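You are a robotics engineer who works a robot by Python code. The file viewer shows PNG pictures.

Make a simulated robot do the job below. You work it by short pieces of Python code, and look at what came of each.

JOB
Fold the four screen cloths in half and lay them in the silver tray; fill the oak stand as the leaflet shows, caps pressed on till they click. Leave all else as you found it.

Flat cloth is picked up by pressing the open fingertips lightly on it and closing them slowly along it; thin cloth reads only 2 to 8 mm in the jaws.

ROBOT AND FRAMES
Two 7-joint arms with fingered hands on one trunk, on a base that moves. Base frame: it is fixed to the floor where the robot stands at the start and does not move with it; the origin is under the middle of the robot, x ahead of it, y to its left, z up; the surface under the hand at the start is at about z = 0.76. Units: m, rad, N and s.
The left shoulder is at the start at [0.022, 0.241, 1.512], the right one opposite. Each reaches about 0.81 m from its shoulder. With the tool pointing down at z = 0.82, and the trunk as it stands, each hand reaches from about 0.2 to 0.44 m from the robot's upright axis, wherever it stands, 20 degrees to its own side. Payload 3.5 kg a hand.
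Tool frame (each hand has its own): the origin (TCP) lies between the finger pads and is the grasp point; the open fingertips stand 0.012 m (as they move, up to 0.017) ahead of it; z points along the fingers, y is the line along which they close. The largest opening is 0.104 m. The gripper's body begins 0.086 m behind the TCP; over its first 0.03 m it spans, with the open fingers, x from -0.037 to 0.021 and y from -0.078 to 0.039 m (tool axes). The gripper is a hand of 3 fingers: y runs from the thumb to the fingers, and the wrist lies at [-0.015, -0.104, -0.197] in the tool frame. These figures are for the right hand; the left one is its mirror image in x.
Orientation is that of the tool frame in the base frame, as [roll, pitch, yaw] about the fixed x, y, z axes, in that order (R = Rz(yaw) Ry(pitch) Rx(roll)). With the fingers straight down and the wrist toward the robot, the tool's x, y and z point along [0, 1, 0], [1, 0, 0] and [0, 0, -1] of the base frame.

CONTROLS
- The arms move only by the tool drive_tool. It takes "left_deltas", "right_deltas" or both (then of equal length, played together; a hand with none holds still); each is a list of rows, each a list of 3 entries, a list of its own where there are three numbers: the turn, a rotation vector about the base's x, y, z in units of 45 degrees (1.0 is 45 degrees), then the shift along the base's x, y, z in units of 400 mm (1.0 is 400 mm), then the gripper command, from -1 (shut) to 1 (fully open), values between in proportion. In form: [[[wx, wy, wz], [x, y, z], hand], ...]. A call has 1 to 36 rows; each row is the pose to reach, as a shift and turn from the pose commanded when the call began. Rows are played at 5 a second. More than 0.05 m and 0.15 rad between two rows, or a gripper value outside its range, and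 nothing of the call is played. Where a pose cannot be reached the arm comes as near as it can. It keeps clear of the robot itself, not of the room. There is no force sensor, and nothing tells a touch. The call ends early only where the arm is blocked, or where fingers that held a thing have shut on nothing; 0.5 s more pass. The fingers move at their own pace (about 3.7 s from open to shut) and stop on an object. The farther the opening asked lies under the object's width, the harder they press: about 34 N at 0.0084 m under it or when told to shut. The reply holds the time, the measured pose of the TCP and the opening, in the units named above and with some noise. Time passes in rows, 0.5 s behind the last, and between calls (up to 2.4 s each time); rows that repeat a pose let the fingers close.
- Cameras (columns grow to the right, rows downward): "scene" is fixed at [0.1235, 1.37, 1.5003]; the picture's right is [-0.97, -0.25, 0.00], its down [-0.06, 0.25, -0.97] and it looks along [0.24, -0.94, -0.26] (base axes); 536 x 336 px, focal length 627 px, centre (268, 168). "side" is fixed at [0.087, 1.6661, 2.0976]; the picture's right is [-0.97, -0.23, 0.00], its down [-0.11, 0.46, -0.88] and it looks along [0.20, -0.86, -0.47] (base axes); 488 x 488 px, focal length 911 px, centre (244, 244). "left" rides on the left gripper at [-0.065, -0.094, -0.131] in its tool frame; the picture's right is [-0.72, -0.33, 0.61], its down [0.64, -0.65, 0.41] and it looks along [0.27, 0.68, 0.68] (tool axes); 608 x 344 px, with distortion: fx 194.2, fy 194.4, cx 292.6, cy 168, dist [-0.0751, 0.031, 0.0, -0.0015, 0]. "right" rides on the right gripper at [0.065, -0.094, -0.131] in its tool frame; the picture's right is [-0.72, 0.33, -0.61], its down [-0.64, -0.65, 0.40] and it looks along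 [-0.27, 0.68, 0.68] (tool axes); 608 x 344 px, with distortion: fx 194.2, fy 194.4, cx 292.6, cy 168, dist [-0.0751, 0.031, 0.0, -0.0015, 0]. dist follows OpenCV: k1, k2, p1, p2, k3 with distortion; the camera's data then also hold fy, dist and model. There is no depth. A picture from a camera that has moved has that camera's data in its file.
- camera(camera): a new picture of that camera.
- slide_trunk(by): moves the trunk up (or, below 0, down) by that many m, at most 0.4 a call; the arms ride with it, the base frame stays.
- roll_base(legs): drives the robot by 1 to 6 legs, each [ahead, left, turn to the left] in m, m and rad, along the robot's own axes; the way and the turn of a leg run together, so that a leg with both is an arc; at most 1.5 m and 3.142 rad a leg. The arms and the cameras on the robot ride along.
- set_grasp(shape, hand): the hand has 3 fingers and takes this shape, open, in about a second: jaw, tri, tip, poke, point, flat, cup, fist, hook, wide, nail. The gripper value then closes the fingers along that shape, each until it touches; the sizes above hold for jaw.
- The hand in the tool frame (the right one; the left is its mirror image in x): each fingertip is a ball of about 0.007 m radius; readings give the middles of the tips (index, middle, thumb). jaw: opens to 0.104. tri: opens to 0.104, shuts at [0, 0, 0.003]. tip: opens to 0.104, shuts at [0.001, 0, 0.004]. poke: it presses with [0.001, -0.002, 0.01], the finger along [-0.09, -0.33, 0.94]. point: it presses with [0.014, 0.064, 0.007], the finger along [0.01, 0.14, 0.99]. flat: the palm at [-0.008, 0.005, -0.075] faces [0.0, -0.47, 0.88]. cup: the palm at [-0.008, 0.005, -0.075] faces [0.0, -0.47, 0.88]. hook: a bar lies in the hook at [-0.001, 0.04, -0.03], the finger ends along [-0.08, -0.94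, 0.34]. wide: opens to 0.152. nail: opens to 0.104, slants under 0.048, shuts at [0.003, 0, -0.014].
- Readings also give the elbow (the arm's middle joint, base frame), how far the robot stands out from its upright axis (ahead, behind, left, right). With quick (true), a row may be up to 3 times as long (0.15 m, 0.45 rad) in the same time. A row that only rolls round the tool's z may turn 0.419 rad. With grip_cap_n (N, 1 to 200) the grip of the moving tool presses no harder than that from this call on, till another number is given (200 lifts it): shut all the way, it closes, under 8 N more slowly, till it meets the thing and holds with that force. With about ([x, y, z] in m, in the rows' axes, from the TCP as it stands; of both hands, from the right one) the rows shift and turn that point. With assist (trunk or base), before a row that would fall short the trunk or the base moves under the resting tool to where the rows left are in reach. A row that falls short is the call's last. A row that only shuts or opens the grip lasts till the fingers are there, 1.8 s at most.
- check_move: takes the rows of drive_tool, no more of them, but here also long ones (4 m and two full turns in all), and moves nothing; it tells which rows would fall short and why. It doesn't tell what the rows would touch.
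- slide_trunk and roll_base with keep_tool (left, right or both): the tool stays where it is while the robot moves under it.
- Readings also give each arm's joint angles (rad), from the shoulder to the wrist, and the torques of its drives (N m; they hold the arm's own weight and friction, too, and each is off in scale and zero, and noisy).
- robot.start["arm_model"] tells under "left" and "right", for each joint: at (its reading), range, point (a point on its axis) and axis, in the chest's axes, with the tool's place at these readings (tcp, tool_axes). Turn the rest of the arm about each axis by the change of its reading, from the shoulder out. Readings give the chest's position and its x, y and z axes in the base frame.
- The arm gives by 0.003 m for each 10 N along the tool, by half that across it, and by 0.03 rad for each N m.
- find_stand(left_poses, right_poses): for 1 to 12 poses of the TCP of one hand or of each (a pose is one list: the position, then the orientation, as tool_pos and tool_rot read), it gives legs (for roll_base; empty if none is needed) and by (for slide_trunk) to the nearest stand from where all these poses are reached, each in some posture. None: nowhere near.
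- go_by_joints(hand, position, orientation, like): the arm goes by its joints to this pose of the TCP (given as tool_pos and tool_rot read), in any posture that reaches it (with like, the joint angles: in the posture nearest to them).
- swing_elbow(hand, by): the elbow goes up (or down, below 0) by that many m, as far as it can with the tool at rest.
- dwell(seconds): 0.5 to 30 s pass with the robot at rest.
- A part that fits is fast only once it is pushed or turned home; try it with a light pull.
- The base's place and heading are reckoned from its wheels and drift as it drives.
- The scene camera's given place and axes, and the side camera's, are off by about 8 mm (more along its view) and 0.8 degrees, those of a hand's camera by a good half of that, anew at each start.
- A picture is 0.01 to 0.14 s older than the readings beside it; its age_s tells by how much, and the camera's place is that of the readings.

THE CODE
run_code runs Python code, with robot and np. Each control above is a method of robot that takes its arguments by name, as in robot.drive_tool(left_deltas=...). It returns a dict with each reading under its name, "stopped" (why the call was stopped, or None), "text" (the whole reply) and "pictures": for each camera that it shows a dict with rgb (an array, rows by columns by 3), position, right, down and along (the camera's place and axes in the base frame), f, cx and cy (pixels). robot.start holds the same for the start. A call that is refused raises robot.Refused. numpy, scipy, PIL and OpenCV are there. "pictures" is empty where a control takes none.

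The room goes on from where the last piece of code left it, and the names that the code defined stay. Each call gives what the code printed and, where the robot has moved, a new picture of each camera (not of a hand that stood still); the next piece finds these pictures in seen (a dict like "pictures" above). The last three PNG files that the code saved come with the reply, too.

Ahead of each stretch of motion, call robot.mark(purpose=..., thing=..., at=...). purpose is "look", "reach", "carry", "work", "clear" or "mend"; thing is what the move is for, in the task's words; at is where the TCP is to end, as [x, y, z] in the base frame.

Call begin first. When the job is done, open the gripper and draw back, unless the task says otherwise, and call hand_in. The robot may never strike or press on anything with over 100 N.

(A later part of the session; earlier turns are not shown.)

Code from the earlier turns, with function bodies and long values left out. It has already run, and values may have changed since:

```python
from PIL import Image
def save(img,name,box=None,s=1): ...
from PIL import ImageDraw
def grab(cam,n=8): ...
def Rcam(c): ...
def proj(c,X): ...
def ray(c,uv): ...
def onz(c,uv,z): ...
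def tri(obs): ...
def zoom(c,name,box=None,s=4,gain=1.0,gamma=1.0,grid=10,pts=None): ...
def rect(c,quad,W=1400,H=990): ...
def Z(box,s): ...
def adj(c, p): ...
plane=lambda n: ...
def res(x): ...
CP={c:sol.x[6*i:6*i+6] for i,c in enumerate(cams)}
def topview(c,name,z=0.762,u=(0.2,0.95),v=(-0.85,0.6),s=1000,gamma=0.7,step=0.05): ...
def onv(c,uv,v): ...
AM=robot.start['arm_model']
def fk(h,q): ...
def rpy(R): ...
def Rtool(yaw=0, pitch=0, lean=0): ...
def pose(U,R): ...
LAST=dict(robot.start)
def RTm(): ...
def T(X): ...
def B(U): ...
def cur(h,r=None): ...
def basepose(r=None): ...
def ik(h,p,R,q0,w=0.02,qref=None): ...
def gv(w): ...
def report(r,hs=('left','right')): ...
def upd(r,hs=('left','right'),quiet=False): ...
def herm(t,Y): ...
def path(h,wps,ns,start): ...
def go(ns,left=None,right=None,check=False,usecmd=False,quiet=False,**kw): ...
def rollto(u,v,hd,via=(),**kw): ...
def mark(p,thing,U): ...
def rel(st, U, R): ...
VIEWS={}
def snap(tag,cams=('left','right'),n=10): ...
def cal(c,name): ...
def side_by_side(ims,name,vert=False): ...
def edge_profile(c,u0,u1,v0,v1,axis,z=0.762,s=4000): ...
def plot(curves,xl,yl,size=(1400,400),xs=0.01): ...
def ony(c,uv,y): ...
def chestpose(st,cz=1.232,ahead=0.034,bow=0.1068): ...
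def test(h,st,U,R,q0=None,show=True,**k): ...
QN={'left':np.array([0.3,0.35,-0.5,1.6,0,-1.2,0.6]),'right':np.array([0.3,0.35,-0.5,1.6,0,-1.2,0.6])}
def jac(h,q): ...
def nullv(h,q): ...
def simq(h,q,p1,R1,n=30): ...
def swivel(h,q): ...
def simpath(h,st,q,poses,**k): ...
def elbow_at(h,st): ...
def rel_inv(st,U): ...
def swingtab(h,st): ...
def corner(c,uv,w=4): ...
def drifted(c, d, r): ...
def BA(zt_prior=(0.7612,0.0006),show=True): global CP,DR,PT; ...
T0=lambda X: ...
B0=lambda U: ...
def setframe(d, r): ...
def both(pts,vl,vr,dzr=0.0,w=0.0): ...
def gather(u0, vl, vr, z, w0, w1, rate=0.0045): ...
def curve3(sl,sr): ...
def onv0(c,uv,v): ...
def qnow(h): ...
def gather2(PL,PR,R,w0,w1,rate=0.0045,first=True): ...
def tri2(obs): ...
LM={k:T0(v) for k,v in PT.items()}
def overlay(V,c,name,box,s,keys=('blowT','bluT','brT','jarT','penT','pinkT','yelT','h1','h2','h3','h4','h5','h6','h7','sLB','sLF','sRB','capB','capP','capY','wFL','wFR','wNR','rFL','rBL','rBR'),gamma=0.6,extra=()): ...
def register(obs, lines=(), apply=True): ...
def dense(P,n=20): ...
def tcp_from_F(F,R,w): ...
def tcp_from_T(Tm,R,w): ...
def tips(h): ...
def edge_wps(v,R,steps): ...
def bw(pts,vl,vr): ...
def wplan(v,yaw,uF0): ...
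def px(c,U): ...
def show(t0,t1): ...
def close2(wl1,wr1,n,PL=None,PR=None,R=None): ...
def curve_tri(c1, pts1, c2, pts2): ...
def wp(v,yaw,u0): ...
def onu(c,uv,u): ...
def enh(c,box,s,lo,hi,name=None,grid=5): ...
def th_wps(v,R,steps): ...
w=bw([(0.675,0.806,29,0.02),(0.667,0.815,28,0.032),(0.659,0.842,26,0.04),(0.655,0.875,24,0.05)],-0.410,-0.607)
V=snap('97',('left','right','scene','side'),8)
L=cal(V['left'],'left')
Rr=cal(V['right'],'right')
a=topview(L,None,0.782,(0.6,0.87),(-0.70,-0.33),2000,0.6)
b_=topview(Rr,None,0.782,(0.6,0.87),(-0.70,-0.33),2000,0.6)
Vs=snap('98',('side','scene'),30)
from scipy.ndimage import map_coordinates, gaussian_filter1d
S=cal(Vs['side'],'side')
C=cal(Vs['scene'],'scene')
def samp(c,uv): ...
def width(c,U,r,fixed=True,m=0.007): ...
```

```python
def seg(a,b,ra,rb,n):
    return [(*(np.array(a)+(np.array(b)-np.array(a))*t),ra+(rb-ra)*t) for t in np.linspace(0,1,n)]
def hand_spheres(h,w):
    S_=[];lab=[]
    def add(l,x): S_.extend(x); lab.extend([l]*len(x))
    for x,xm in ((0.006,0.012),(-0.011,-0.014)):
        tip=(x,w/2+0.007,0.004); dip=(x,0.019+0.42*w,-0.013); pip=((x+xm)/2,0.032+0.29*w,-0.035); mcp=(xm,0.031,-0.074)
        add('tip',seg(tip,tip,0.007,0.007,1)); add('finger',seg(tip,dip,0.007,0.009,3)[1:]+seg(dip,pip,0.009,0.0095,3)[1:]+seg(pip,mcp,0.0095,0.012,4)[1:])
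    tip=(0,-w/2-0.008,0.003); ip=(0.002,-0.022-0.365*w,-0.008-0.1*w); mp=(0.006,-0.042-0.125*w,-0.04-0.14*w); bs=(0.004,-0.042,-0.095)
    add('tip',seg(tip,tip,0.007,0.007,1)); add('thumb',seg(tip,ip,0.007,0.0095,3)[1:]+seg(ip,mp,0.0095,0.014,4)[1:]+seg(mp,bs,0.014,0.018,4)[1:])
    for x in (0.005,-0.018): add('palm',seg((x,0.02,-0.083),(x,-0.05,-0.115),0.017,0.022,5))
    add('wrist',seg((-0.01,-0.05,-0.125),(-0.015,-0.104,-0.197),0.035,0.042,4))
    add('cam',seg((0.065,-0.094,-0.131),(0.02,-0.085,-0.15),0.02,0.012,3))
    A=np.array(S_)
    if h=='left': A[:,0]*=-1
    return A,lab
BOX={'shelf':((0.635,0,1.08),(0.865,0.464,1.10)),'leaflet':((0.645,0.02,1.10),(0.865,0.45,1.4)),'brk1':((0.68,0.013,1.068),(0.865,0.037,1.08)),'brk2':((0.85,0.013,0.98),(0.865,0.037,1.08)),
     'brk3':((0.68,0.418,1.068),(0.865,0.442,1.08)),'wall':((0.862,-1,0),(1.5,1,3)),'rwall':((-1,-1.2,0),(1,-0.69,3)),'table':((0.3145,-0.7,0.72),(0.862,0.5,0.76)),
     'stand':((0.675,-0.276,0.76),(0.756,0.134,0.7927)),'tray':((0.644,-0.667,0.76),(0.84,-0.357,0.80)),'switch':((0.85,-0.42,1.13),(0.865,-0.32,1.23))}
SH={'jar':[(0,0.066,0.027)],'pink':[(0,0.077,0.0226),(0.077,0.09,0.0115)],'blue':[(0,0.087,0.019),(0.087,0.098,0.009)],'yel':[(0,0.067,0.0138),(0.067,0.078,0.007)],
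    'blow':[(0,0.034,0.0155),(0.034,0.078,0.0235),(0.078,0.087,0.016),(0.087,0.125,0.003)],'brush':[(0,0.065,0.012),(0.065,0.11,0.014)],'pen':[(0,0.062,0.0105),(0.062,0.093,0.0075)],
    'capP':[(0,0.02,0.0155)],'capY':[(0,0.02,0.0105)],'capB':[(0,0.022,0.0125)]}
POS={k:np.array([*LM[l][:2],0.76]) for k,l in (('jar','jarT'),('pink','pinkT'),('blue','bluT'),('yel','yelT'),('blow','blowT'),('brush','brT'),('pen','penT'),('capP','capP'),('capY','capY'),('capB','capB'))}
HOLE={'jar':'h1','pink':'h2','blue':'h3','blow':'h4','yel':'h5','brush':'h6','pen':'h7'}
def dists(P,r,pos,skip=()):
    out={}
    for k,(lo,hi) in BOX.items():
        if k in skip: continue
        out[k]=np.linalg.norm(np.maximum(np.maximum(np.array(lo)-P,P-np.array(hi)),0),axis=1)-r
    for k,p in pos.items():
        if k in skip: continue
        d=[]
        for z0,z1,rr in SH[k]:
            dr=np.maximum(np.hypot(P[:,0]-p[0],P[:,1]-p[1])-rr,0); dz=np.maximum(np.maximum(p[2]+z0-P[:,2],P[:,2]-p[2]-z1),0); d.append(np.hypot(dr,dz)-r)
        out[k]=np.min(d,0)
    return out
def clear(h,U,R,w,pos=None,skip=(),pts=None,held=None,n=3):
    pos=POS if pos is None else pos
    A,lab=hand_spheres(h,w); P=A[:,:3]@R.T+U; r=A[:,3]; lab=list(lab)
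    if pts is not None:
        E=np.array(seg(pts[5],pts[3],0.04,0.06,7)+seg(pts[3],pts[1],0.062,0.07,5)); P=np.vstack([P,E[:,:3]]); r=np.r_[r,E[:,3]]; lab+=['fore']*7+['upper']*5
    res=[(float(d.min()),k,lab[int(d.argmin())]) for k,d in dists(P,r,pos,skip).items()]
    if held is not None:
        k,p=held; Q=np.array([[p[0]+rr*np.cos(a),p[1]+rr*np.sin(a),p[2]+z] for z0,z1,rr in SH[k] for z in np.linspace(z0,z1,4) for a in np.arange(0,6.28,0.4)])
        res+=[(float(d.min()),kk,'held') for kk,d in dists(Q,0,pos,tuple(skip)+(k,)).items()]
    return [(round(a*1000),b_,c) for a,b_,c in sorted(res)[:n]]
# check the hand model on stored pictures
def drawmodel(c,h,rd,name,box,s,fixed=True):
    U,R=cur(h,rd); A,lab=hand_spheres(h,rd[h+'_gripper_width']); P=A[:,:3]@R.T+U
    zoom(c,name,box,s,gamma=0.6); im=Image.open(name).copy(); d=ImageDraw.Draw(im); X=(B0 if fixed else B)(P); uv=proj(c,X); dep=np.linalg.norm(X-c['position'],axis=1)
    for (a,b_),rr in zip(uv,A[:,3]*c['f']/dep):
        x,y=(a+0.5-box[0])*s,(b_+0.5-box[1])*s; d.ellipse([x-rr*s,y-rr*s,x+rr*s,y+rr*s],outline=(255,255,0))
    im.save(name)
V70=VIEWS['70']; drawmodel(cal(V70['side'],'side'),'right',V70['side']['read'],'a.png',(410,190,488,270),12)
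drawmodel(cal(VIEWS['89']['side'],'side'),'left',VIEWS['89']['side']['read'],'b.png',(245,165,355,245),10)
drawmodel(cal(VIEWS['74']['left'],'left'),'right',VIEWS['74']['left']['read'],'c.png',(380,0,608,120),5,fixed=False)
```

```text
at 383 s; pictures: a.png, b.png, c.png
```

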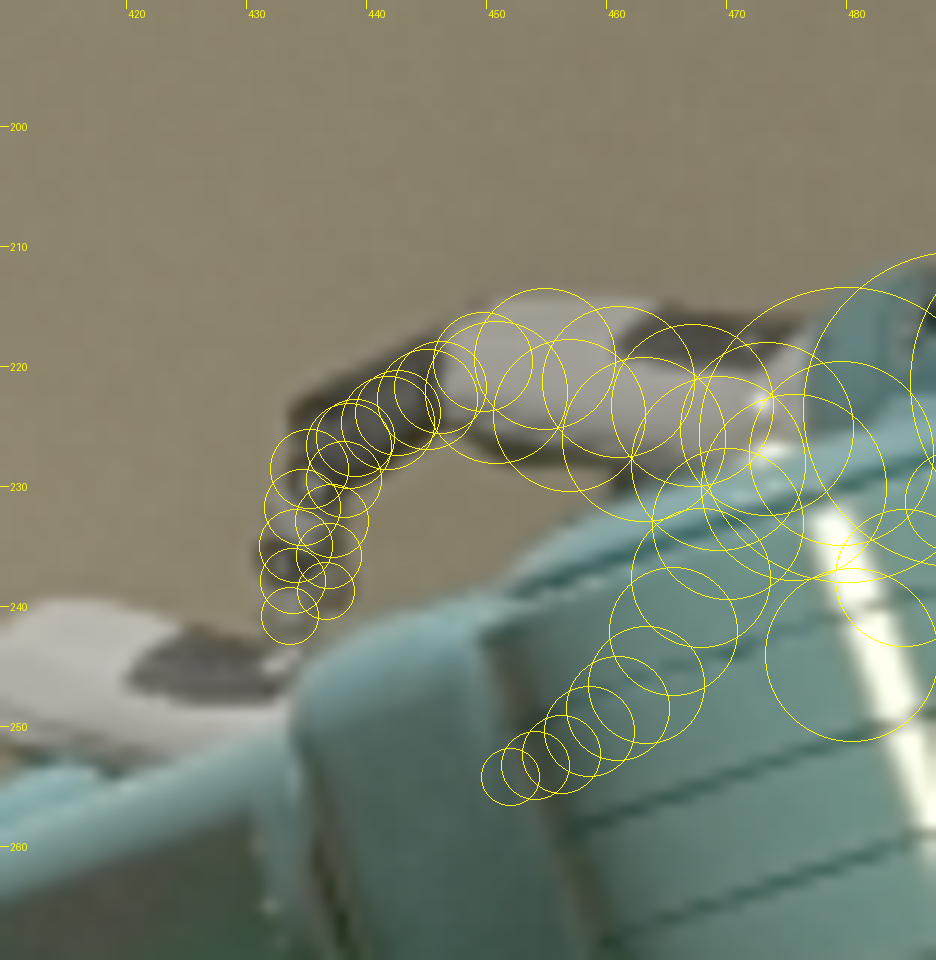

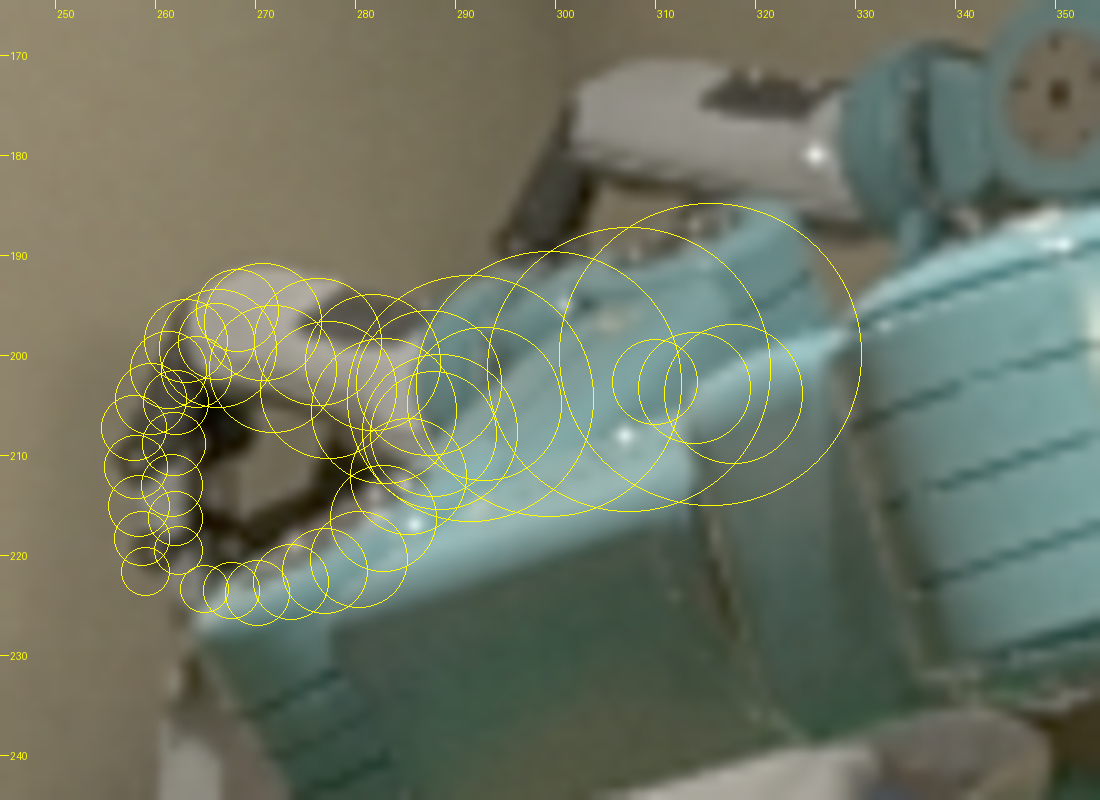

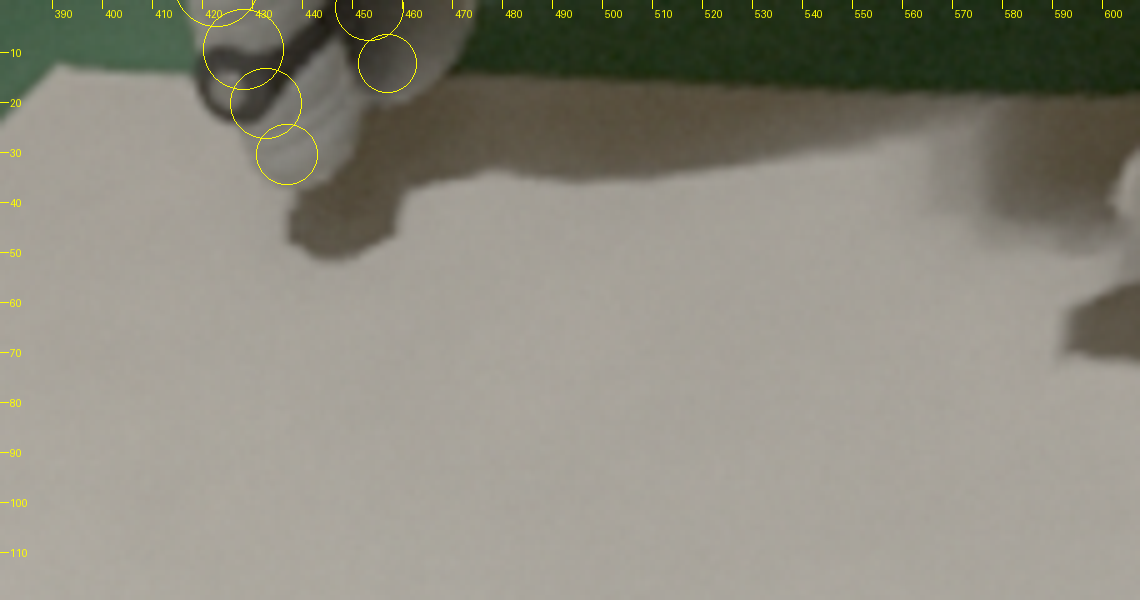

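```python
import time
print(BOX); print(SH); print(POS); print(HOLE); print(LM); print(QN); print(CP)
for h in ('left','right'): print(h,np.array(AM[h]['range']).round(2).tolist())
V=snap('99',('scene','side','left','right'),6)
zoom(V['side'],'a.png',None,2,grid=50)
zoom(V['scene'],'b.png',None,2,grid=50)
zoom(V['left'],'c.png',None,2,grid=50,gamma=0.7)
```

```text
{'shelf': ((0.635, 0, 1.08), (0.865, 0.464, 1.1)), 'leaflet': ((0.645, 0.02, 1.1), (0.865, 0.45, 1.4)), 'brk1': ((0.68, 0.013, 1.068), (0.865, 0.037, 1.08)), 'brk2': ((0.85, 0.013, 0.98), (0.865, 0.037, 1.08)), 'brk3': ((0.68, 0.418, 1.068), (0.865, 0.442, 1.08)), 'wall': ((0.862, -1, 0), (1.5, 1, 3)), 'rwall': ((-1, -1.2, 0), (1, -0.69, 3)), 'table': ((0.3145, -0.7, 0.72), (0.862, 0.5, 0.76)), 'stand': ((0.675, -0.276, 0.76), (0.756, 0.134, 0.7927)), 'tray': ((0.644, -0.667, 0.76), (0.84, -0.357, 0.8)), 'switch': ((0.85, -0.42, 1.13), (0.865, -0.32, 1.23))}
{'jar': [(0, 0.066, 0.027)], 'pink': [(0, 0.077, 0.0226), (0.077, 0.09, 0.0115)], 'blue': [(0, 0.087, 0.019), (0.087, 0.098, 0.009)], 'yel': [(0, 0.067, 0.0138), (0.067, 0.078, 0.007)], 'blow': [(0, 0.034, 0.0155), (0.034, 0.078, 0.0235), (0.078, 0.087, 0.016), (0.087, 0.125, 0.003)], 'brush': [(0, 0.065, 0.012), (0.065, 0.11, 0.014)], 'pen': [(0, 0.062, 0.0105), (0.062, 0.093, 0.0075)], 'capP': [(0, 0.02, 0.0155)], 'capY': [(0, 0.02, 0.0105)], 'capB': [(0, 0.022, 0.0125)]}
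{'jar': array([ 0.62874065, -0.29269382,  0.76      ]), 'pink': array([ 0.62074525, -0.02973889,  0.76      ]), 'blue': array([ 0.80720914, -0.12628394,  0.76      ]), 'yel': array([ 0.64141611, -0.2116127 ,  0.76      ]), 'blow': array([ 0.62716208, -0.13679231,  0.76      ]), 'brush': array([0.63847688, 0.0386391 , 0.76      ]), 'pen': array([ 0.83130316, -0.04255239,  0.76      ]), 'capP': array([0.81942187, 0.03937853, 0.76      ]), 'capY': array([ 0.80161783, -0.17315227,  0.76      ]), 'capB': array([ 0.82055794, -0.22965857,  0.76      ])}
{'jar': 'h1', 'pink': 'h2', 'blue': 'h3', 'blow': 'h4', 'yel': 'h5', 'brush': 'h6', 'pen': 'h7'}
{'bFL': array([0.59691143, 0.15797033, 0.76120445]), 'bFR': array([ 0.58583252, -0.090901  ,  0.76131109]), 'bNL': array([0.34407111, 0.17129038, 0.76138948]), 'bNR': array([ 0.33354483, -0.07770277,  0.76082039]), 'blowT': array([ 0.62716208, -0.13679231,  0.88484135]), 'bluT': array([ 0.80720914, -0.12628394,  0.85809313]), 'brT': array([0.63847688, 0.0386391 , 0.87021498]), 'capB': array([ 0.82055794, -0.22965857,  0.78299006]), 'capP': array([0.81942187, 0.03937853, 0.7797162 ]), 'capY': array([ 0.80161783, -0.17315227,  0.77991418]), 'h1': array([0.71674279, 0.09673975, 0.79270483]), 'h2': array([0.71756423, 0.04052473, 0.792648  ]), 'h3': array([ 0.71667228, -0.01627725,  0.79270145]), 'h4': array([ 0.71630531, -0.07087267,  0.79262773]), 'h5': array([ 0.71643962, -0.12705889,  0.7926937 ]), 'h6': array([ 0.71642504, -0.18283719,  0.79262357]), 'h7': array([ 0.71677349, -0.23872508,  0.79252654]), 'jarT': array([ 0.62874065, -0.29269382,  0.82622227]), 'oFL': array([0.5922753 , 0.44642945, 0.76223381]), 'oFR': array([0.59176857, 0.19558363, 0.76118856]), 'oNR': array([0.33848231, 0.19845912, 0.76109643]), 'pFL': array([ 0.59018925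, -0.11741327,  0.76137344]), 'pNL': array([ 0.33766081, -0.11682779,  0.76113562]), 'pNR': array([ 0.33924552, -0.3669871 ,  0.76128829]), 'penT': array([ 0.83130316, -0.04255239,  0.85261684]), 'pinkT': array([ 0.62074525, -0.02973889,  0.85019392]), 'sLB': array([0.75579183, 0.13293195, 0.7926629 ]), 'sLF': array([0.67568098, 0.1334594 , 0.7926782 ]), 'sRB': array([ 0.75542773, -0.27566689,  0.79273023]), 'tBL': array([0.85485337, 0.49688593, 0.7601535 ]), 'yelT': array([ 0.64141611, -0.2116127 ,  0.83797549]), 'pFR': array([ 0.59285374, -0.37029241,  0.76115994]), 'wFL': array([ 0.5955278 , -0.4083221 ,  0.76128392]), 'wFR': array([ 0.5862295 , -0.65409814,  0.76121717]), 'wNR': array([ 0.332506  , -0.6425517 ,  0.76121717]), 'tNR': array([ 0.31619781, -0.69315055,  0.76121717]), 'rBL': array([ 0.83480799, -0.36169199,  0.78871355]), 'rBR': array([ 0.83637824, -0.66135374,  0.78860335]), 'oNL': array([0.33792345, 0.44780919, 0.76138653]), 'tNL': array([0.31688145, 0.4970571 , 0.76117737]), 'rFL': array([ 0.64458375, -0.36281176,  0.78879539]), 'wNL': array([ 0.3416, -0.3925,  0.7612])}
{'left': array([ 0.3 ,  0.35, -0.5 ,  1.6 ,  0.  , -1.2 ,  0.6 ]), 'right': array([ 0.3 ,  0.35, -0.5 ,  1.6 ,  0.  , -1.2 ,  0.6 ])}
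{'scene': array([ 0.00851391, -0.0036801 , -0.00573543, -0.00026487,  0.00339717,
       -0.0138067 ]), 'side': array([-0.00260845, -0.00125297,  0.00024329, -0.00251555, -0.00317541,
       -0.00156127]), 'left': array([0.00303597, 0.00167144, 0.00073383, 0.00355157, 0.0014533 ,
       0.00355783]), 'right': array([-0.00264153, -0.00640384, -0.00042493,  0.00333093,  0.00106324,
       -0.00323611])}
left [[-1.15, 2.97], [-0.4, 2.57], [-2.57, 2.57], [0.03, 2.51], [-2.86, 2.86], [-2.01, 2.01], [-3.0, 3.0]]
right [[-1.15, 2.97], [-0.4, 2.57], [-2.57, 2.57], [0.03, 2.51], [-2.86, 2.86], [-2.01, 2.01], [-3.0, 3.0]]
at 383 s; pictures: a.png, b.png, c.png
```

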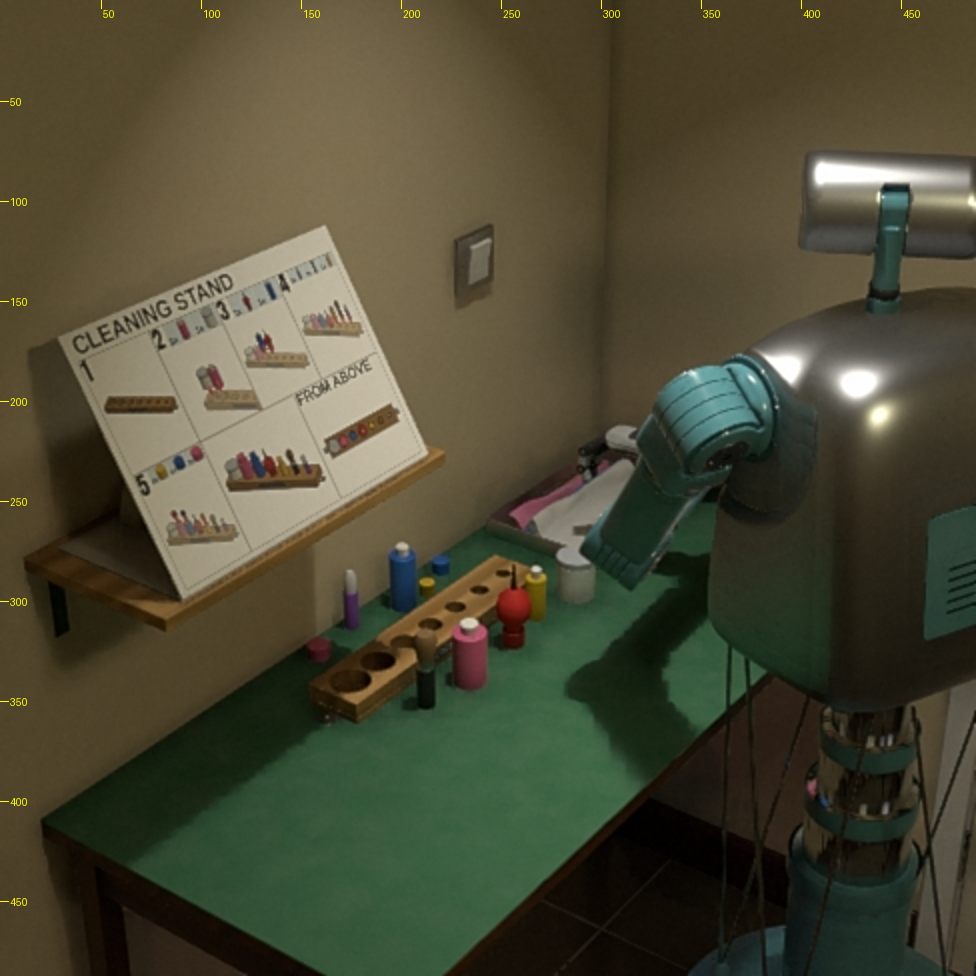

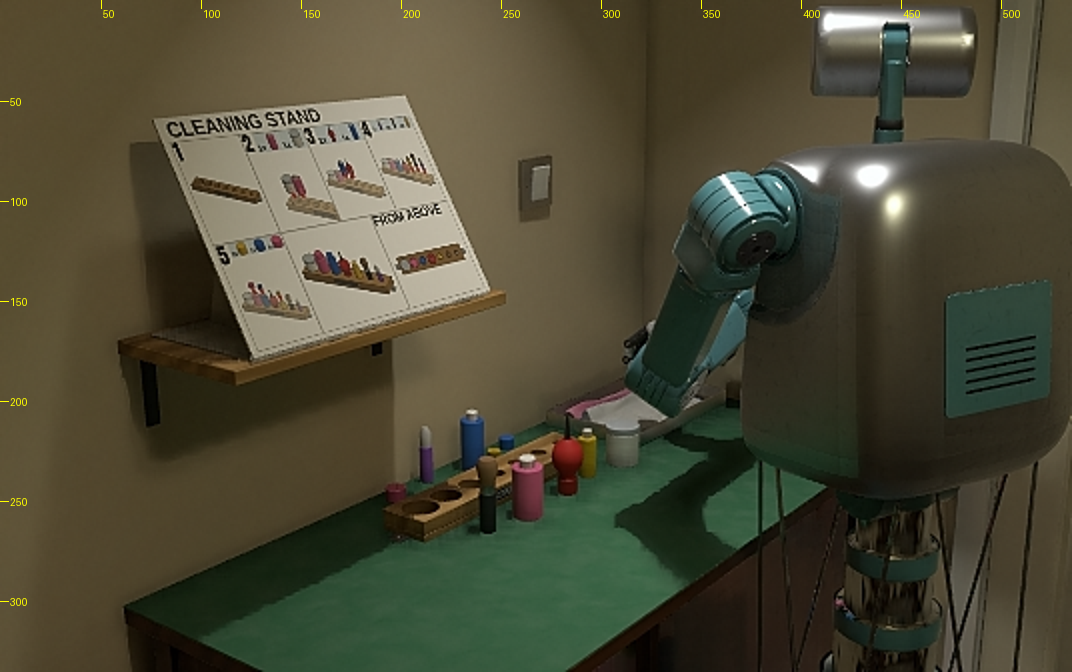

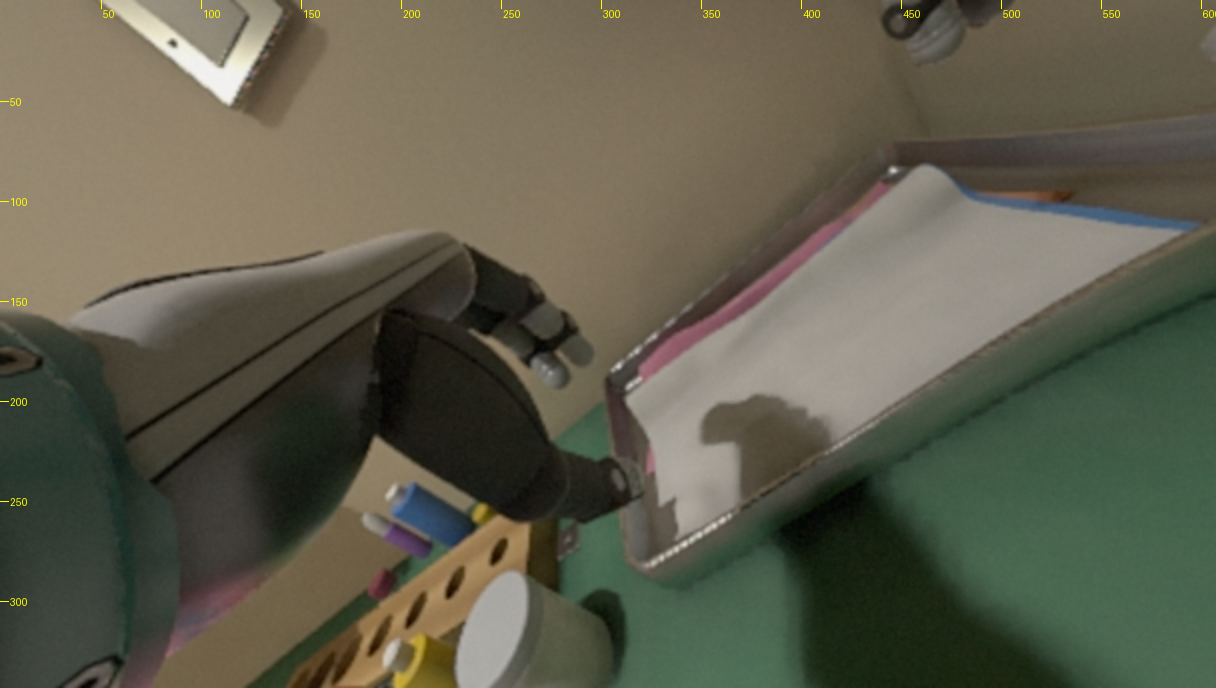

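```python
DIA={'jar':0.053,'pink':0.045,'blue':0.038,'blow':0.047,'yel':0.027,'brush':0.0235,'pen':0.021,'capP':0.030,'capY':0.020,'capB':0.0245}
GH={'jar':0.044,'pink':0.056,'blue':0.064,'blow':0.058,'yel':0.052,'brush':0.05,'pen':0.05,'capP':0.012,'capY':0.012,'capB':0.013}
GPT=np.array([-0.002,0,0.0035])
def tcp_for(k,base,R,gh=None): return np.array(base,float)+[0,0,GH[k] if gh is None else gh]-R@GPT
ORDER=['jar','pink','blue','blow','yel','brush','pen']
def pos_before(k):
    p={a:b.copy() for a,b in POS.items()}
    for j in ORDER:
        if j==k: break
        p[j]=np.r_[LM[HOLE[j]][:2],0.771]
    return p
def selfclear(k,base,U,R,w):
    A,lab=hand_spheres('right',w); P=A[:,:3]@R.T+U; m=np.array([l!='tip' for l in lab])
    d=dists(P[m],A[m,3],{k:base},skip=tuple(BOX))[k]; return round(d.min()*1000),np.array(lab)[m][d.argmin()]
for k in ORDER:
    p=pos_before(k); print('==',k)
    for pitch,lean in ((0,0),(0,12),(0,24),(0,34),(8,0),(8,15)):
        s1=[];s2=[]
        for yaw in range(-90,61,15):
            R=Rtool(yaw,pitch,lean); U=tcp_for(k,p[k],R)
            c1=min(clear('right',U+[0,0,dz],R,DIA[k]+0.016,p,skip=(k,),n=1)[0] for dz in (0,0.042))
            hb=np.r_[LM[HOLE[k]][:2],0.771]; U2=tcp_for(k,hb,R)
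            c2=min(clear('right',U2+[0,0,dz],R,DIA[k]+0.010,p,skip=(k,'stand'),n=1)[0] for dz in (0,0.03))
            s1.append('%4d%s'%(c1[0],c1[1][:2])); s2.append('%4d%s'%(c2[0],c2[1][:2]))
        print(' p%d l%2d'%(pitch,lean),'pick ',''.join(s1),' self',selfclear(k,p[k],U,R,DIA[k]))
        print('       ','place',''.join(s2))
print('yaws',list(range(-90,61,15)))
```

```text
place   -8sh  -8sh  -8sh  -7sh  -4sh  -1sh  -1sh  -4sh  -7sh  -8sh -16br
 p0 l12 pick    12ye  17tr  15tr  19tr  26tr  17st   9st   8st   4st   7st  13st  self (3, np.str_('thumb'))
        place    0sh   0sh   3sh   9sh  13sh  11sh   5sh   0sh   0sh  -1br   3br
 p0 l24 pick    14ye  17tr  13tr  16tr  22tr  18st  10st   9st   3st   6st  12st  self (3, np.str_('finger'))
        place   16sh  18br  21br  22br  22br  23br  19sh  18br  19br  26br  28br
 p0 l34 pick    16ye  16tr  11tr  13tr  19tr  19st  12st   8st   2st   6st  11st  self (2, np.str_('finger'))
        place   11br   4br   5br   5br   7br  10br  12br  15br  20br  31br  40br
 p8 l 0 pick     5ye  10ye  19tr  23tr  28st  19st  12st  12st  11st  13st  15ye  self (2, np.str_('finger'))
        place    9sh   9sh   9sh  13sh  22sh  28sh  29sh  24sh  15sh   9sh  14br
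 p8 l15 pick     8ye  18ye  18tr  22tr  29tr  21st  14st  14st   9st  11st  16st  self (1, np.str_('finger'))
        place   19sh  21sh  30sh  35br  31br  26br  23br  14br  12br  16br  27br
== pink
 p0 l 0 pick    -7br   1br  14br  25st  22st  21st  21st  21st  14br   4br  -4br  self (4, np.str_('thumb'))
        place  -20sh -20sh -20sh -19sh -15sh -11sh -11sh -15sh -10sh  -3ja  -8ja
 p0 l12 pick     0br  12br  25br  26st  23st  22st  20st  19st  20st  11br   1br  self (4, np.str_('thumb'))
        place  -12sh -12sh  -8sh   0sh   4sh   2sh  -3sh   7sh   8ja  -1ja  -8ja
 p0 l24 pick     8br  19br  20bl  23bl  25st  21st  18st  18st  19st  15br   7br  self (3, np.str_('finger'))
        place   -8ja  -8ja  -5ja   4ja   7br   2br   6br  15br   8ja  -1ja  -7ja
 p0 l34 pick    11br  20br  17bl  18bl  23bl  20st  17st  11bl   1bl   3bl   9br  self (3, np.str_('finger'))
        place   -8ja  -8ja  -5ja   4ja  -1br   0br   9br  18ja   9ja   0ja  -7ja
 p8 l 0 pick   -13br  -1br  14br  28br  26st  25st  26st  25st  16br   7br   2br  self (3, np.str_('finger'))
        place   -9ja  -9ja  -9ja  -1ja  10ja   9br  -2br  -4br   5br  -2ja  -7ja
 p8 l15 pick    -2br  13br  27br  31st  28st  26st  24st  23st  23br  15br   7br  self (2, np.str_('finger'))
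        place   -8ja  -8ja  -8ja   3ja  10br  -2br  -4br   4br   8ja  -1ja  -7ja
== blue
 p0 l 0 pick   -20wa -10sh   3sh   4wa  -1wa  -4wa  -2wa  -3wa  -1wa   4wa  12wa  self (4, np.str_('thumb'))
        place  -27sh -27sh -27sh -27sh -21sh -15sh  -2sh  18sh  11pi   1pi  -6pi
 p0 l12 pick   -12sh   3sh  19wa  10wa   3wa  -1wa  -2wa  -5wa  -5wa  -1wa  -1wa  self (4, np.str_('finger'))
        place  -20sh -20sh -14sh  -5sh   1sh  15sh  28pi  20pi  11pi   3pi  -5pi
 p0 l24 pick     0sh  20sh  24wa  16wa   7wa   1wa  -2wa  -7wa  -9wa -12wa -16wa  self (4, np.str_('finger'))
        place   -8pi  -6pi   2pi  10pi  19pi  27pi  28pi  20pi  12pi   4pi  -3pi
 p0 l34 pick    14br  32ca  25wa  18wa  10wa   2wa  -2wa  -9wa -11wa -17wa -42wa  self (4, np.str_('finger'))
        place   -8pi  -5pi   3pi  11pi  19pi  27pi  29pi  21pi  12pi   4pi  -2pi
 p8 l 0 pick   -22br -18br  -6sh   8wa   4wa   2wa   3wa   2wa   4wa   8wa  15wa  self (3, np.str_('finger'))
        place  -11pi -11sh -11sh  -5sh   7sh  15sh  23sh  19pi  10pi   2pi  -5pi
 p8 l15 pick   -12br   0br  19sh  15wa   9wa   5wa   3wa  -1wa  -1wa   1wa   1wa  self (2, np.str_('finger'))
        place  -11pi -10pi  -2pi   9pi  16br  25br  28pi  19pi  11pi   4pi  -3pi
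== blow
 p0 l 0 pick     1sh   9ye  10ye  16ye  20st  19st  19st  19st  20st  22st  25st  self (4, np.str_('thumb'))
        place  -34br -33br -22sh -20sh  -2sh  22sh  32bl  23bl  13bl   1bl  -9bl
 p0 l12 pick    10ye   9ye   7ye  13ye  21st  19st  18st  17st  18st  20st  24st  self (4, np.str_('thumb'))
        place  -18br -14sh  -8sh  10bl  21bl  30bl  32bl  23bl  14bl   5bl  -5bl
 p0 l24 pick    12ye   9ye   6ye   9ye  17ye  18st  16st  16st  17st  19st  23st  self (3, np.str_('finger'))
        place  -11bl  -8bl   2bl  11bl  21bl  30bl  33bl  24bl  14bl   5bl  -3bl
 p0 l34 pick    13ye  10ye   4ye   3ye  11ye  16st  15st  15st  16st  18st  20ye  self (3, np.str_('finger'))
        place  -11bl  -6bl   2bl  12bl  21bl  30bl  33bl  24bl  15bl   6bl  -3bl
 p8 l 0 pick     0sh  14ye  14ye  19ye  25st  24st  25st  24st  25st  26st  30st  self (3, np.str_('finger'))
        place  -12bl -12bl  -8bl   0sh  14sh  29bl  32bl  23bl  12bl   2bl  -8bl
 p8 l15 pick    15ye  14ye  12ye  16ye  24ye  24st  22st  22st  23st  24st  26ye  self (2, np.str_('finger'))
        place  -12bl -11bl   0bl  11bl  21bl  30bl  32bl  23bl  14bl   5bl  -3bl
== yel
 p0 l 0 pick    25st  19st  16st  13st  12st  12st  12st  12st  12st  13st  15st  self (5, np.str_('thumb'))
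        place  -11bl -11bl -10bl   0bl  10bl  20bl  24bl  17bl   8bl  -2bl  -8bl
 p0 l12 pick    26st  21st  17st  15st  14st  12st  11st  10st  11st  11st  14st  self (4, np.str_('finger'))
        place  -10bl -10bl  -5bl   5bl  15bl  23bl  24bl  17bl  10bl   3bl  -5bl
 p0 l24 pick    27st  22st  19st  17st  13st  10st   9st   9st   9st  10st  13st  self (4, np.str_('finger'))
        place  -11bl  -9bl   0bl   9bl  16bl  23bl  25bl  18bl  11bl   5bl  -2bl
 p0 l34 pick    28st  23st  20st  16st  12st   9st   8st   7st   8st   9st  12st  self (4, np.str_('finger'))
        place  -11bl  -6bl   3bl  10bl  17bl  24bl  25bl  18bl  11bl   5bl   0bl
 p8 l 0 pick    25bl  22st  19st  17st  16st  16st  16st  16st  16st  17st  19st  self (4, np.str_('finger'))
        place  -12bl -12bl -11bl  -1bl  11bl  22bl  24bl  17bl   8bl   0bl  -6bl
 p8 l15 pick    29st  24st  21st  19st  17st  15st  14st  14st  14st  15st  17st  self (3, np.str_('finger'))
        place  -12bl -11bl  -4bl   7bl  16bl  23bl  24bl  17bl  10bl   4bl  -3bl
== brush
 p0 l 0 pick   -13sh   3sh  16st  14st   7pi   2pi   5pi   2pi   6pi  13st  16st  self (5, np.str_('thumb'))
        place   -1ye  -1ye   3ye  11ye  21ye  30ye  33ye  26ye  18ye   9ye   2ye
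 p0 l12 pick    20sh  22st  18st  15st  13pi   6pi   4pi   1pi   0pi   7pi  15st  self (4, np.str_('finger'))
        place   -2ye   1ye   7ye  16ye  25ye  32ye  33ye  26ye  20ye  13ye   5ye
 p0 l24 pick    28st  23st  19st  17st  15st  11pi   4pi   2pi  -3pi  -2pi   4pi  self (3, np.str_('finger'))
        place   -2ye   3ye  10ye  19ye  26ye  32ye  33ye  26ye  20ye  15ye   8ye
 p0 l34 pick    30st  24st  20st  18st  14st  10st   6pi   2pi  -5pi  -8pi  -3pi  self (3, np.str_('finger'))
        place   -1ye   4ye  12ye  20ye  26ye  33ye  34ye  27ye  21ye  15ye  11ye
 p8 l 0 pick     3sh  19sh  19st  17st  11pi   9pi  11pi   9pi  11pi  16st  19st  self (3, np.str_('finger'))
        place   -8ye  -8ye  -1ye  10ye  20ye  31ye  32ye  26ye  18ye  10ye   5ye
 p8 l15 pick    30st  25st  21st  19st  18st  13pi  11pi   7pi   4pi   7pi  16pi  self (1, np.str_('finger'))
        place   -8ye  -3ye   6ye  16ye  25ye  32ye  32ye  26ye  20ye  14ye   8ye
== pen
 p0 l 0 pick   -20wa -20wa -26br -26br -21br -12wa -12wa -12wa -12wa -12wa -10wa  self (6, np.str_('thumb'))
        place  -14br -14br  -8br   4br  15br  26br  30br  21br  11br   3br  -5br
 p0 l12 pick   -20wa -18br -19br -12br -10wa -11wa -12wa -14wa -17wa -17wa -18wa  self (5, np.str_('finger'))
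        place  -14br -10br   2br  14br  24br  32br  32br  26br  20br  13br   3br
 p0 l24 pick    -1br  -4br  -2br  -5wa -10wa -10wa -12wa -17wa -17wa -18wa -40wa  self (5, np.str_('finger'))
        place  -13br   0br  10br  19br  26br  32br  33br  26br  20br  15br   9br
 p0 l34 pick    17wa  10wa   5bl  -7bl -10wa -10wa -12wa -17wa -18wa -25wa -42wa  self (4, np.str_('finger'))
        place   -6br   4br  12br  20br  26br  32br  33br  27br  21br  16br  11br
 p8 l 0 pick   -20wa -20wa  -7wa -10wa -10wa -10wa -10wa -10wa -10wa -10wa  -6wa  self (4, np.str_('finger'))
        place  -15br -15br  -9br   5br  19br  29br  26br  19br  12br   5br  -2br
 p8 l15 pick   -19wa   9br   0br  -5wa -10wa -10wa -10wa -11wa -13wa -17wa -17wa  self (3, np.str_('finger'))
        place  -15br  -9br   4br  16br  25br  32br  32br  26br  20br  15br   7br
yaws [-90, -75, -60, -45, -30, -15, 0, 15, 30, 45, 60]
at 383 s; pictures: none, as the robot has not moved
```

```python
def relpose(st,a,l,z,yaw,pitch,lean=0):
    t=np.radians(st[2]); return np.array([st[0]+a*np.cos(t)-l*np.sin(t),st[1]+a*np.sin(t)+l*np.cos(t),z]),Rtool(st[2]+yaw,pitch,lean)
def armspheres(h,st,q,w):
    o,Rb=chestpose(st); p,R,pts,_=fk(h,q); U=Rb@p+o; R=Rb@R; pts=pts@Rb.T+o
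    A,lab=hand_spheres(h,w); P=A[:,:3]@R.T+U
    E=np.array(seg(pts[5],pts[3],0.04,0.06,7)+seg(pts[3],pts[1],0.062,0.075,6))
    return np.vstack([P,E[:,:3]]),np.r_[A[:,3],E[:,3]],pts
CAMP={c:T0(cal(V[c],c)['position']) for c in ('side','scene')}
def sight(P,r):
    out=[]
    for c in CAMP:
        o=[]
        for k in ('h1','h2','h3','h4','h5','h6','h7'):
            d=LM[k]-CAMP[c]; d/=np.linalg.norm(d); X=P-CAMP[c]; o.append(int(1000*(np.linalg.norm(X-np.outer(X@d,d),axis=1)-r).min()))
        out.append(o)
    return out
b=basepose(); ST=(0.19,0.02,20)
o,Rb=chestpose(b)
for cand in [(0.29,0.20,0.84,0,20),(0.29,0.24,0.83,10,30),(0.25,0.30,0.83,24,24),(0.2,0.33,0.83,24,24),(0.15,0.33,0.75,24,0),(0.1,0.33,0.65,10,0)]:
    U,R=relpose(b,*cand); q=simq('left',qnow('left'),Rb.T@(U-o),Rb.T@R)
    P,r,pts=armspheres('left',ST,q,0.048); P0,r0,pts0=armspheres('left',b,q,0.048)
    d=sorted((round(v.min()*1000),k) for k,v in dists(P0,r0,POS).items())[:2]; d1=sorted((round(v.min()*1000),k) for k,v in dists(P,r,POS).items())[:2]
    print(cand,'U',U.round(3),'q',q.round(2),'elbow',pts[3].round(2),sight(P,r),d,d1)
```

```text
(0.29, 0.2, 0.84, 0, 20) U [ 0.49  -0.163  0.84 ] q [ 0.11  1.01 -1.26  2.45 -0.74 -1.35  1.55] elbow [0.08 0.49 1.05] [[128, 123, 127, 137, 121, 101, 84], [71, 57, 46, 43, 52, 48, 35]] [(59, 'table'), (79, 'blow')] [(59, 'table'), (271, 'shelf')]
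(0.29, 0.24, 0.83, 10, 30) U [ 0.507 -0.127  0.83 ] q [ 0.05  1.   -1.32  2.32 -1.02 -1.47  1.8 ] elbow [0.07 0.49 1.04] [[148, 149, 155, 143, 123, 103, 87], [80, 72, 66, 69, 74, 58, 44]] [(44, 'table'), (61, 'blow')] [(44, 'table'), (294, 'shelf')]
(0.25, 0.3, 0.83, 24, 24) U [ 0.495 -0.055  0.83 ] q [-0.11  1.1  -1.21  2.4  -0.91 -1.63  1.92] elbow [0.05 0.5  1.07] [[181, 184, 167, 148, 126, 106, 88], [105, 94, 91, 92, 84, 67, 51]] [(47, 'table'), (67, 'pink')] [(49, 'table'), (338, 'shelf')]
(0.2, 0.33, 0.83, 24, 24) U [ 0.462 -0.007  0.83 ] q [-0.23  1.23 -1.29  2.4  -1.04 -1.65  2.1 ] elbow [0.03 0.51 1.11] [[209, 190, 167, 147, 126, 106, 88], [142, 131, 115, 98, 83, 68, 51]] [(47, 'table'), (100, 'pink')] [(75, 'table'), (388, 'shelf')]
(0.15, 0.33, 0.75, 24, 0) U [0.417 0.013 0.75 ] q [-0.34  1.26 -1.09  2.3  -0.64 -1.28  2.12] elbow [0.03 0.51 1.12] [[210, 190, 167, 148, 127, 106, 88], [156, 136, 117, 99, 83, 68, 53]] [(-8, 'table'), (130, 'pink')] [(53, 'table'), (412, 'leaflet')]
(0.1, 0.33, 0.65, 10, 0) U [0.371 0.034 0.65 ] q [-0.26  1.08 -1.3   1.84 -0.95 -1.03  2.26] elbow [0.02 0.48 1.07] [[224, 200, 177, 154, 131, 110, 88], [182, 163, 144, 124, 106, 89, 72]] [(-21, 'table'), (194, 'pink')] [(95, 'table'), (412, 'leaflet')]
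at 383 s; pictures: none, as the robot has not moved
```

```python
GH['jar']=0.043
k='jar'; hb=np.r_[LM['h1'][:2],0.771]
ST=(0.19,0.02,20)
for yaw,pitch,lean in ((-25,0,20),(-25,0,16),(-25,3,14),(-20,4,10),(-20,6,5),(-15,8,0)):
    R=Rtool(yaw,pitch,lean); U=tcp_for(k,hb,R)+[0,0,0.031]
    q,e,pts=test('right',ST,U,R,show=False)
    print((yaw,pitch,lean),'pick',clear('right',tcp_for(k,POS[k],R),R,0.07,skip=(k,),n=2),'place',clear('right',U,R,0.053,skip=(k,'stand'),pts=pts,n=2),q.round(2))
Rj=Rtool(-25,2,17)
b=basepose()
UL,RL=relpose(b,0.31,0.21,0.85,0,22); UH=np.array([0.618,-0.355,0.885])
print(UL)
ql=simpath('left',b,qnow('left'),[((0.57,-0.33,0.88),Rtool(-8,24)),(UL,RL)])
q=simpath('right',b,qnow('right'),[(UH,Rj)])
for t in np.linspace(0,1,6)[1:]:
    st=b+(np.array(ST)-b)*t; o,Rb=chestpose(st); q=simq('right',q,Rb.T@(UH-o),Rb.T@Rj); pts=fk('right',q)[2]@Rb.T+o
    Pl,rl,_=armspheres('left',st,ql,0.048); Pr,rr,_=armspheres('right',st,q,0.07)
    dd=(np.linalg.norm(Pl[:,None]-Pr[None],axis=2)-rl[:,None]-rr[None]).min()
    print(st.round(3),q.round(2),pts[3].round(3),'sw %.0f'%swivel('right',q),'arms %.3f'%dd,sorted((round(v.min()*1000),kk) for kk,v in dists(Pl,rl,POS).items())[:2])
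q=simpath('right',ST,q,[(tcp_for(k,POS[k],Rj),Rj),(tcp_for(k,hb,Rj)+[0,0,0.031],Rj)])
```

```text
(-25, 0, 20) pick [(24, 'stand', 'tip'), (26, 'tray', 'finger')] place [(27, 'shelf', 'wrist'), (49, 'leaflet', 'wrist')] [ 0.34 -0.08 -0.43  1.74 -0.47 -1.45  1.27]
(-25, 0, 16) pick [(23, 'stand', 'tip'), (27, 'tray', 'finger')] place [(20, 'shelf', 'wrist'), (41, 'leaflet', 'wrist')] [ 0.39 -0.08 -0.45  1.7  -0.48 -1.52  1.26]
(-25, 3, 14) pick [(24, 'stand', 'tip'), (29, 'tray', 'finger')] place [(26, 'shelf', 'wrist'), (48, 'leaflet', 'wrist')] [ 0.4  -0.08 -0.49  1.67 -0.53 -1.53  1.27]
(-20, 4, 10) pick [(21, 'stand', 'tip'), (33, 'tray', 'finger')] place [(23, 'shelf', 'wrist'), (45, 'leaflet', 'wrist')] [ 0.42 -0.06 -0.52  1.66 -0.51 -1.54  1.19]
(-20, 6, 5) pick [(21, 'stand', 'tip'), (32, 'table', 'tip')] place [(24, 'shelf', 'wrist'), (46, 'leaflet', 'wrist')] [ 0.47 -0.08 -0.57  1.6  -0.56 -1.6   1.18]
(-15, 8, 0) pick [(19, 'stand', 'tip'), (31, 'table', 'tip')] place [(28, 'shelf', 'wrist'), (50, 'leaflet', 'wrist')] [ 0.49 -0.07 -0.61  1.57 -0.56 -1.61  1.11]
[ 0.5123214 -0.162216   0.85     ]
  left [ 0.57 -0.33  0.88] q [ 0.47  0.3  -1.16  2.04 -0.61 -1.72  1.3 ] elbow [ 0.423 -0.019  0.957] wrist [ 0.4  -0.29  1.02] sw 38
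  left [ 0.512 -0.162  0.85 ] q [ 0.16  1.05 -1.25  2.45 -0.71 -1.32  1.58] elbow [0.412 0.19  1.058] wrist [ 0.36 -0.08  0.99] sw 74
  right [ 0.618 -0.355  0.885] q [ 0.35 -0.37 -0.49  1.64 -0.31 -1.3   0.57] elbow [ 0.226 -0.393  0.968] wrist [ 0.49 -0.37  1.07] sw -8
[  0.153  -0.176 -15.606] [ 0.28 -0.2  -0.31  1.89 -0.21 -1.38  0.51] [ 0.234 -0.376  0.946] sw -6 arms 0.213 [(59, 'pink'), (68, 'table')]
[ 0.162 -0.127 -6.705] [ 0.19 -0.05 -0.09  2.09 -0.07 -1.44  0.47] [ 0.241 -0.361  0.932] sw -2 arms 0.291 [(68, 'table'), (90, 'brush')]
[ 0.171 -0.078  2.197] [ 0.04  0.09  0.2   2.23  0.13 -1.45  0.44] [ 0.244 -0.348  0.929] sw 5 arms 0.331 [(68, 'table'), (144, 'brush')]
[ 0.181 -0.029 11.098] [-0.15  0.17  0.56  2.3   0.37 -1.41  0.4 ] [ 0.242 -0.329  0.939] sw 15 arms 0.331 [(68, 'table'), (227, 'stand')]
[ 0.19  0.02 20.  ] [-0.36  0.18  0.93  2.27  0.65 -1.32  0.31] [ 0.239 -0.298  0.961] sw 26 arms 0.331 [(68, 'table'), (254, 'shelf')]
  right [ 0.629 -0.292  0.807] q [-0.31 -0.02  0.7   2.17  0.39 -1.1   0.27] elbow [ 0.232 -0.235  0.945] wrist [ 0.5  -0.31  0.99] sw 15
  right [0.717 0.098 0.849] q [ 0.25 -0.66  0.08  1.71 -0.9  -1.06  0.77] elbow [0.318 0.006 0.997] wrist [0.59 0.08 1.03] sw -42
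at 383 s; pictures: none, as the robot has not moved
```

```python
mark('reach','jar for the oak stand',UH)
r=go([6,8],left=[((0.575,-0.335,0.882),Rtool(-8,24),0.048),(UL,RL,0.048)],right=[((0.635,-0.52,0.888),Rtool(-9,16,6),0.06),(UH,Rj,0.075)])
print(T(LAST['left_elbow']).round(3),T(LAST['right_elbow']).round(3),qnow('right').round(2),qnow('left').round(2))
```

```text
t 385.9 stopped None base [  0.143  -0.225 -24.508] chest z 1.2324 out [0.56, 0.24, 0.56, 0.3]
  left [ 0.5122 -0.1621  0.8501] z-axis [ 0.338 -0.153 -0.928] y-axis [ 0.844 -0.387  0.371] w 0.048 elbow [0.418 0.19  1.058] q [ 0.16  1.05 -1.27  2.46 -0.72 -1.34  1.58] 
     tips [[-0.0062, 0.0309, 0.0047], [0.0114, 0.032, 0.0039], [0.0, -0.0321, 0.0032]] tau [2.84, 3.82, 3.13, 4.93, -0.84, 0.03, 0.02]
  right [ 0.6177 -0.3543  0.8846] z-axis [ 0.148  0.252 -0.956] y-axis [ 0.907 -0.421  0.029] w 0.0756 elbow [ 0.258 -0.504  0.975] q [ 0.61 -0.03 -0.87  1.67 -0.02 -1.39  1.03] 
     tips [[0.0058, 0.0454, 0.0042], [-0.0102, 0.045, 0.0038], [0.0002, -0.0451, 0.0029]] tau [10.23, -4.51, 2.48, 5.32, -0.35, 0.65, 0.0]
[0.418 0.19  1.058] [ 0.258 -0.504  0.975] [ 0.61 -0.03 -0.87  1.67 -0.02 -1.39  1.03] [ 0.16  1.05 -1.27  2.46 -0.72 -1.34  1.58]
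at 386 s; pictures: scene, right, left, side
```

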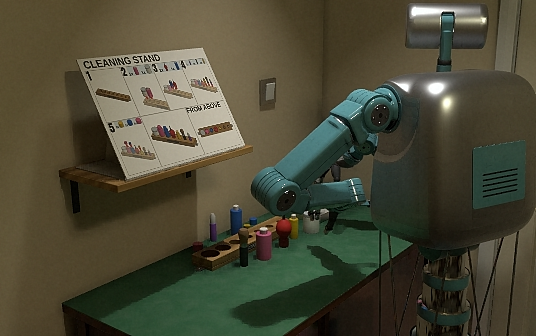

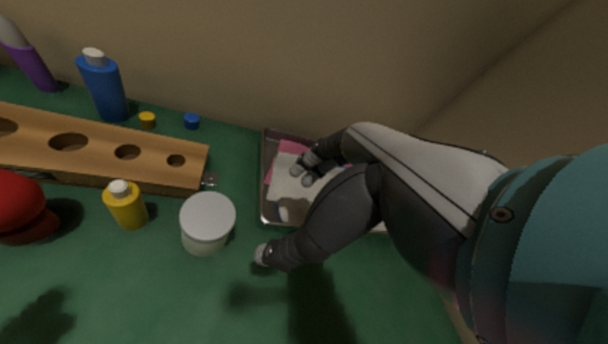

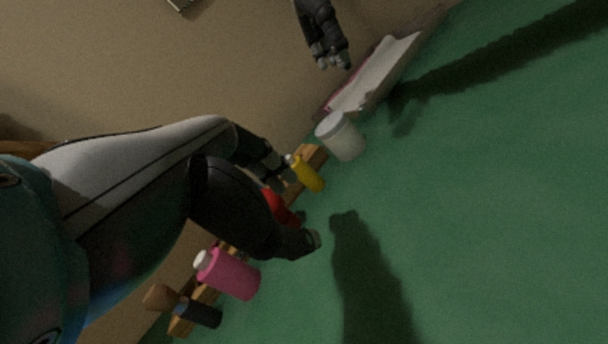

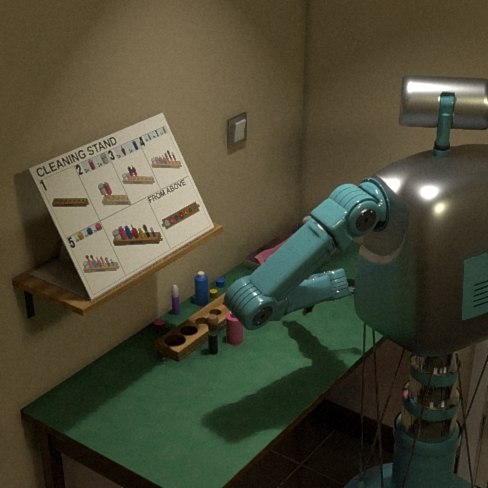

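```python
V=snap('100',('left','right'),10)
overlay(V,'right','a.png',(0,0,400,344),3)
overlay(V,'left','b.png',(100,60,460,344),3)
print(robot.find_stand.__doc__)
```

```text
None
at 386 s; pictures: a.png, b.png
```

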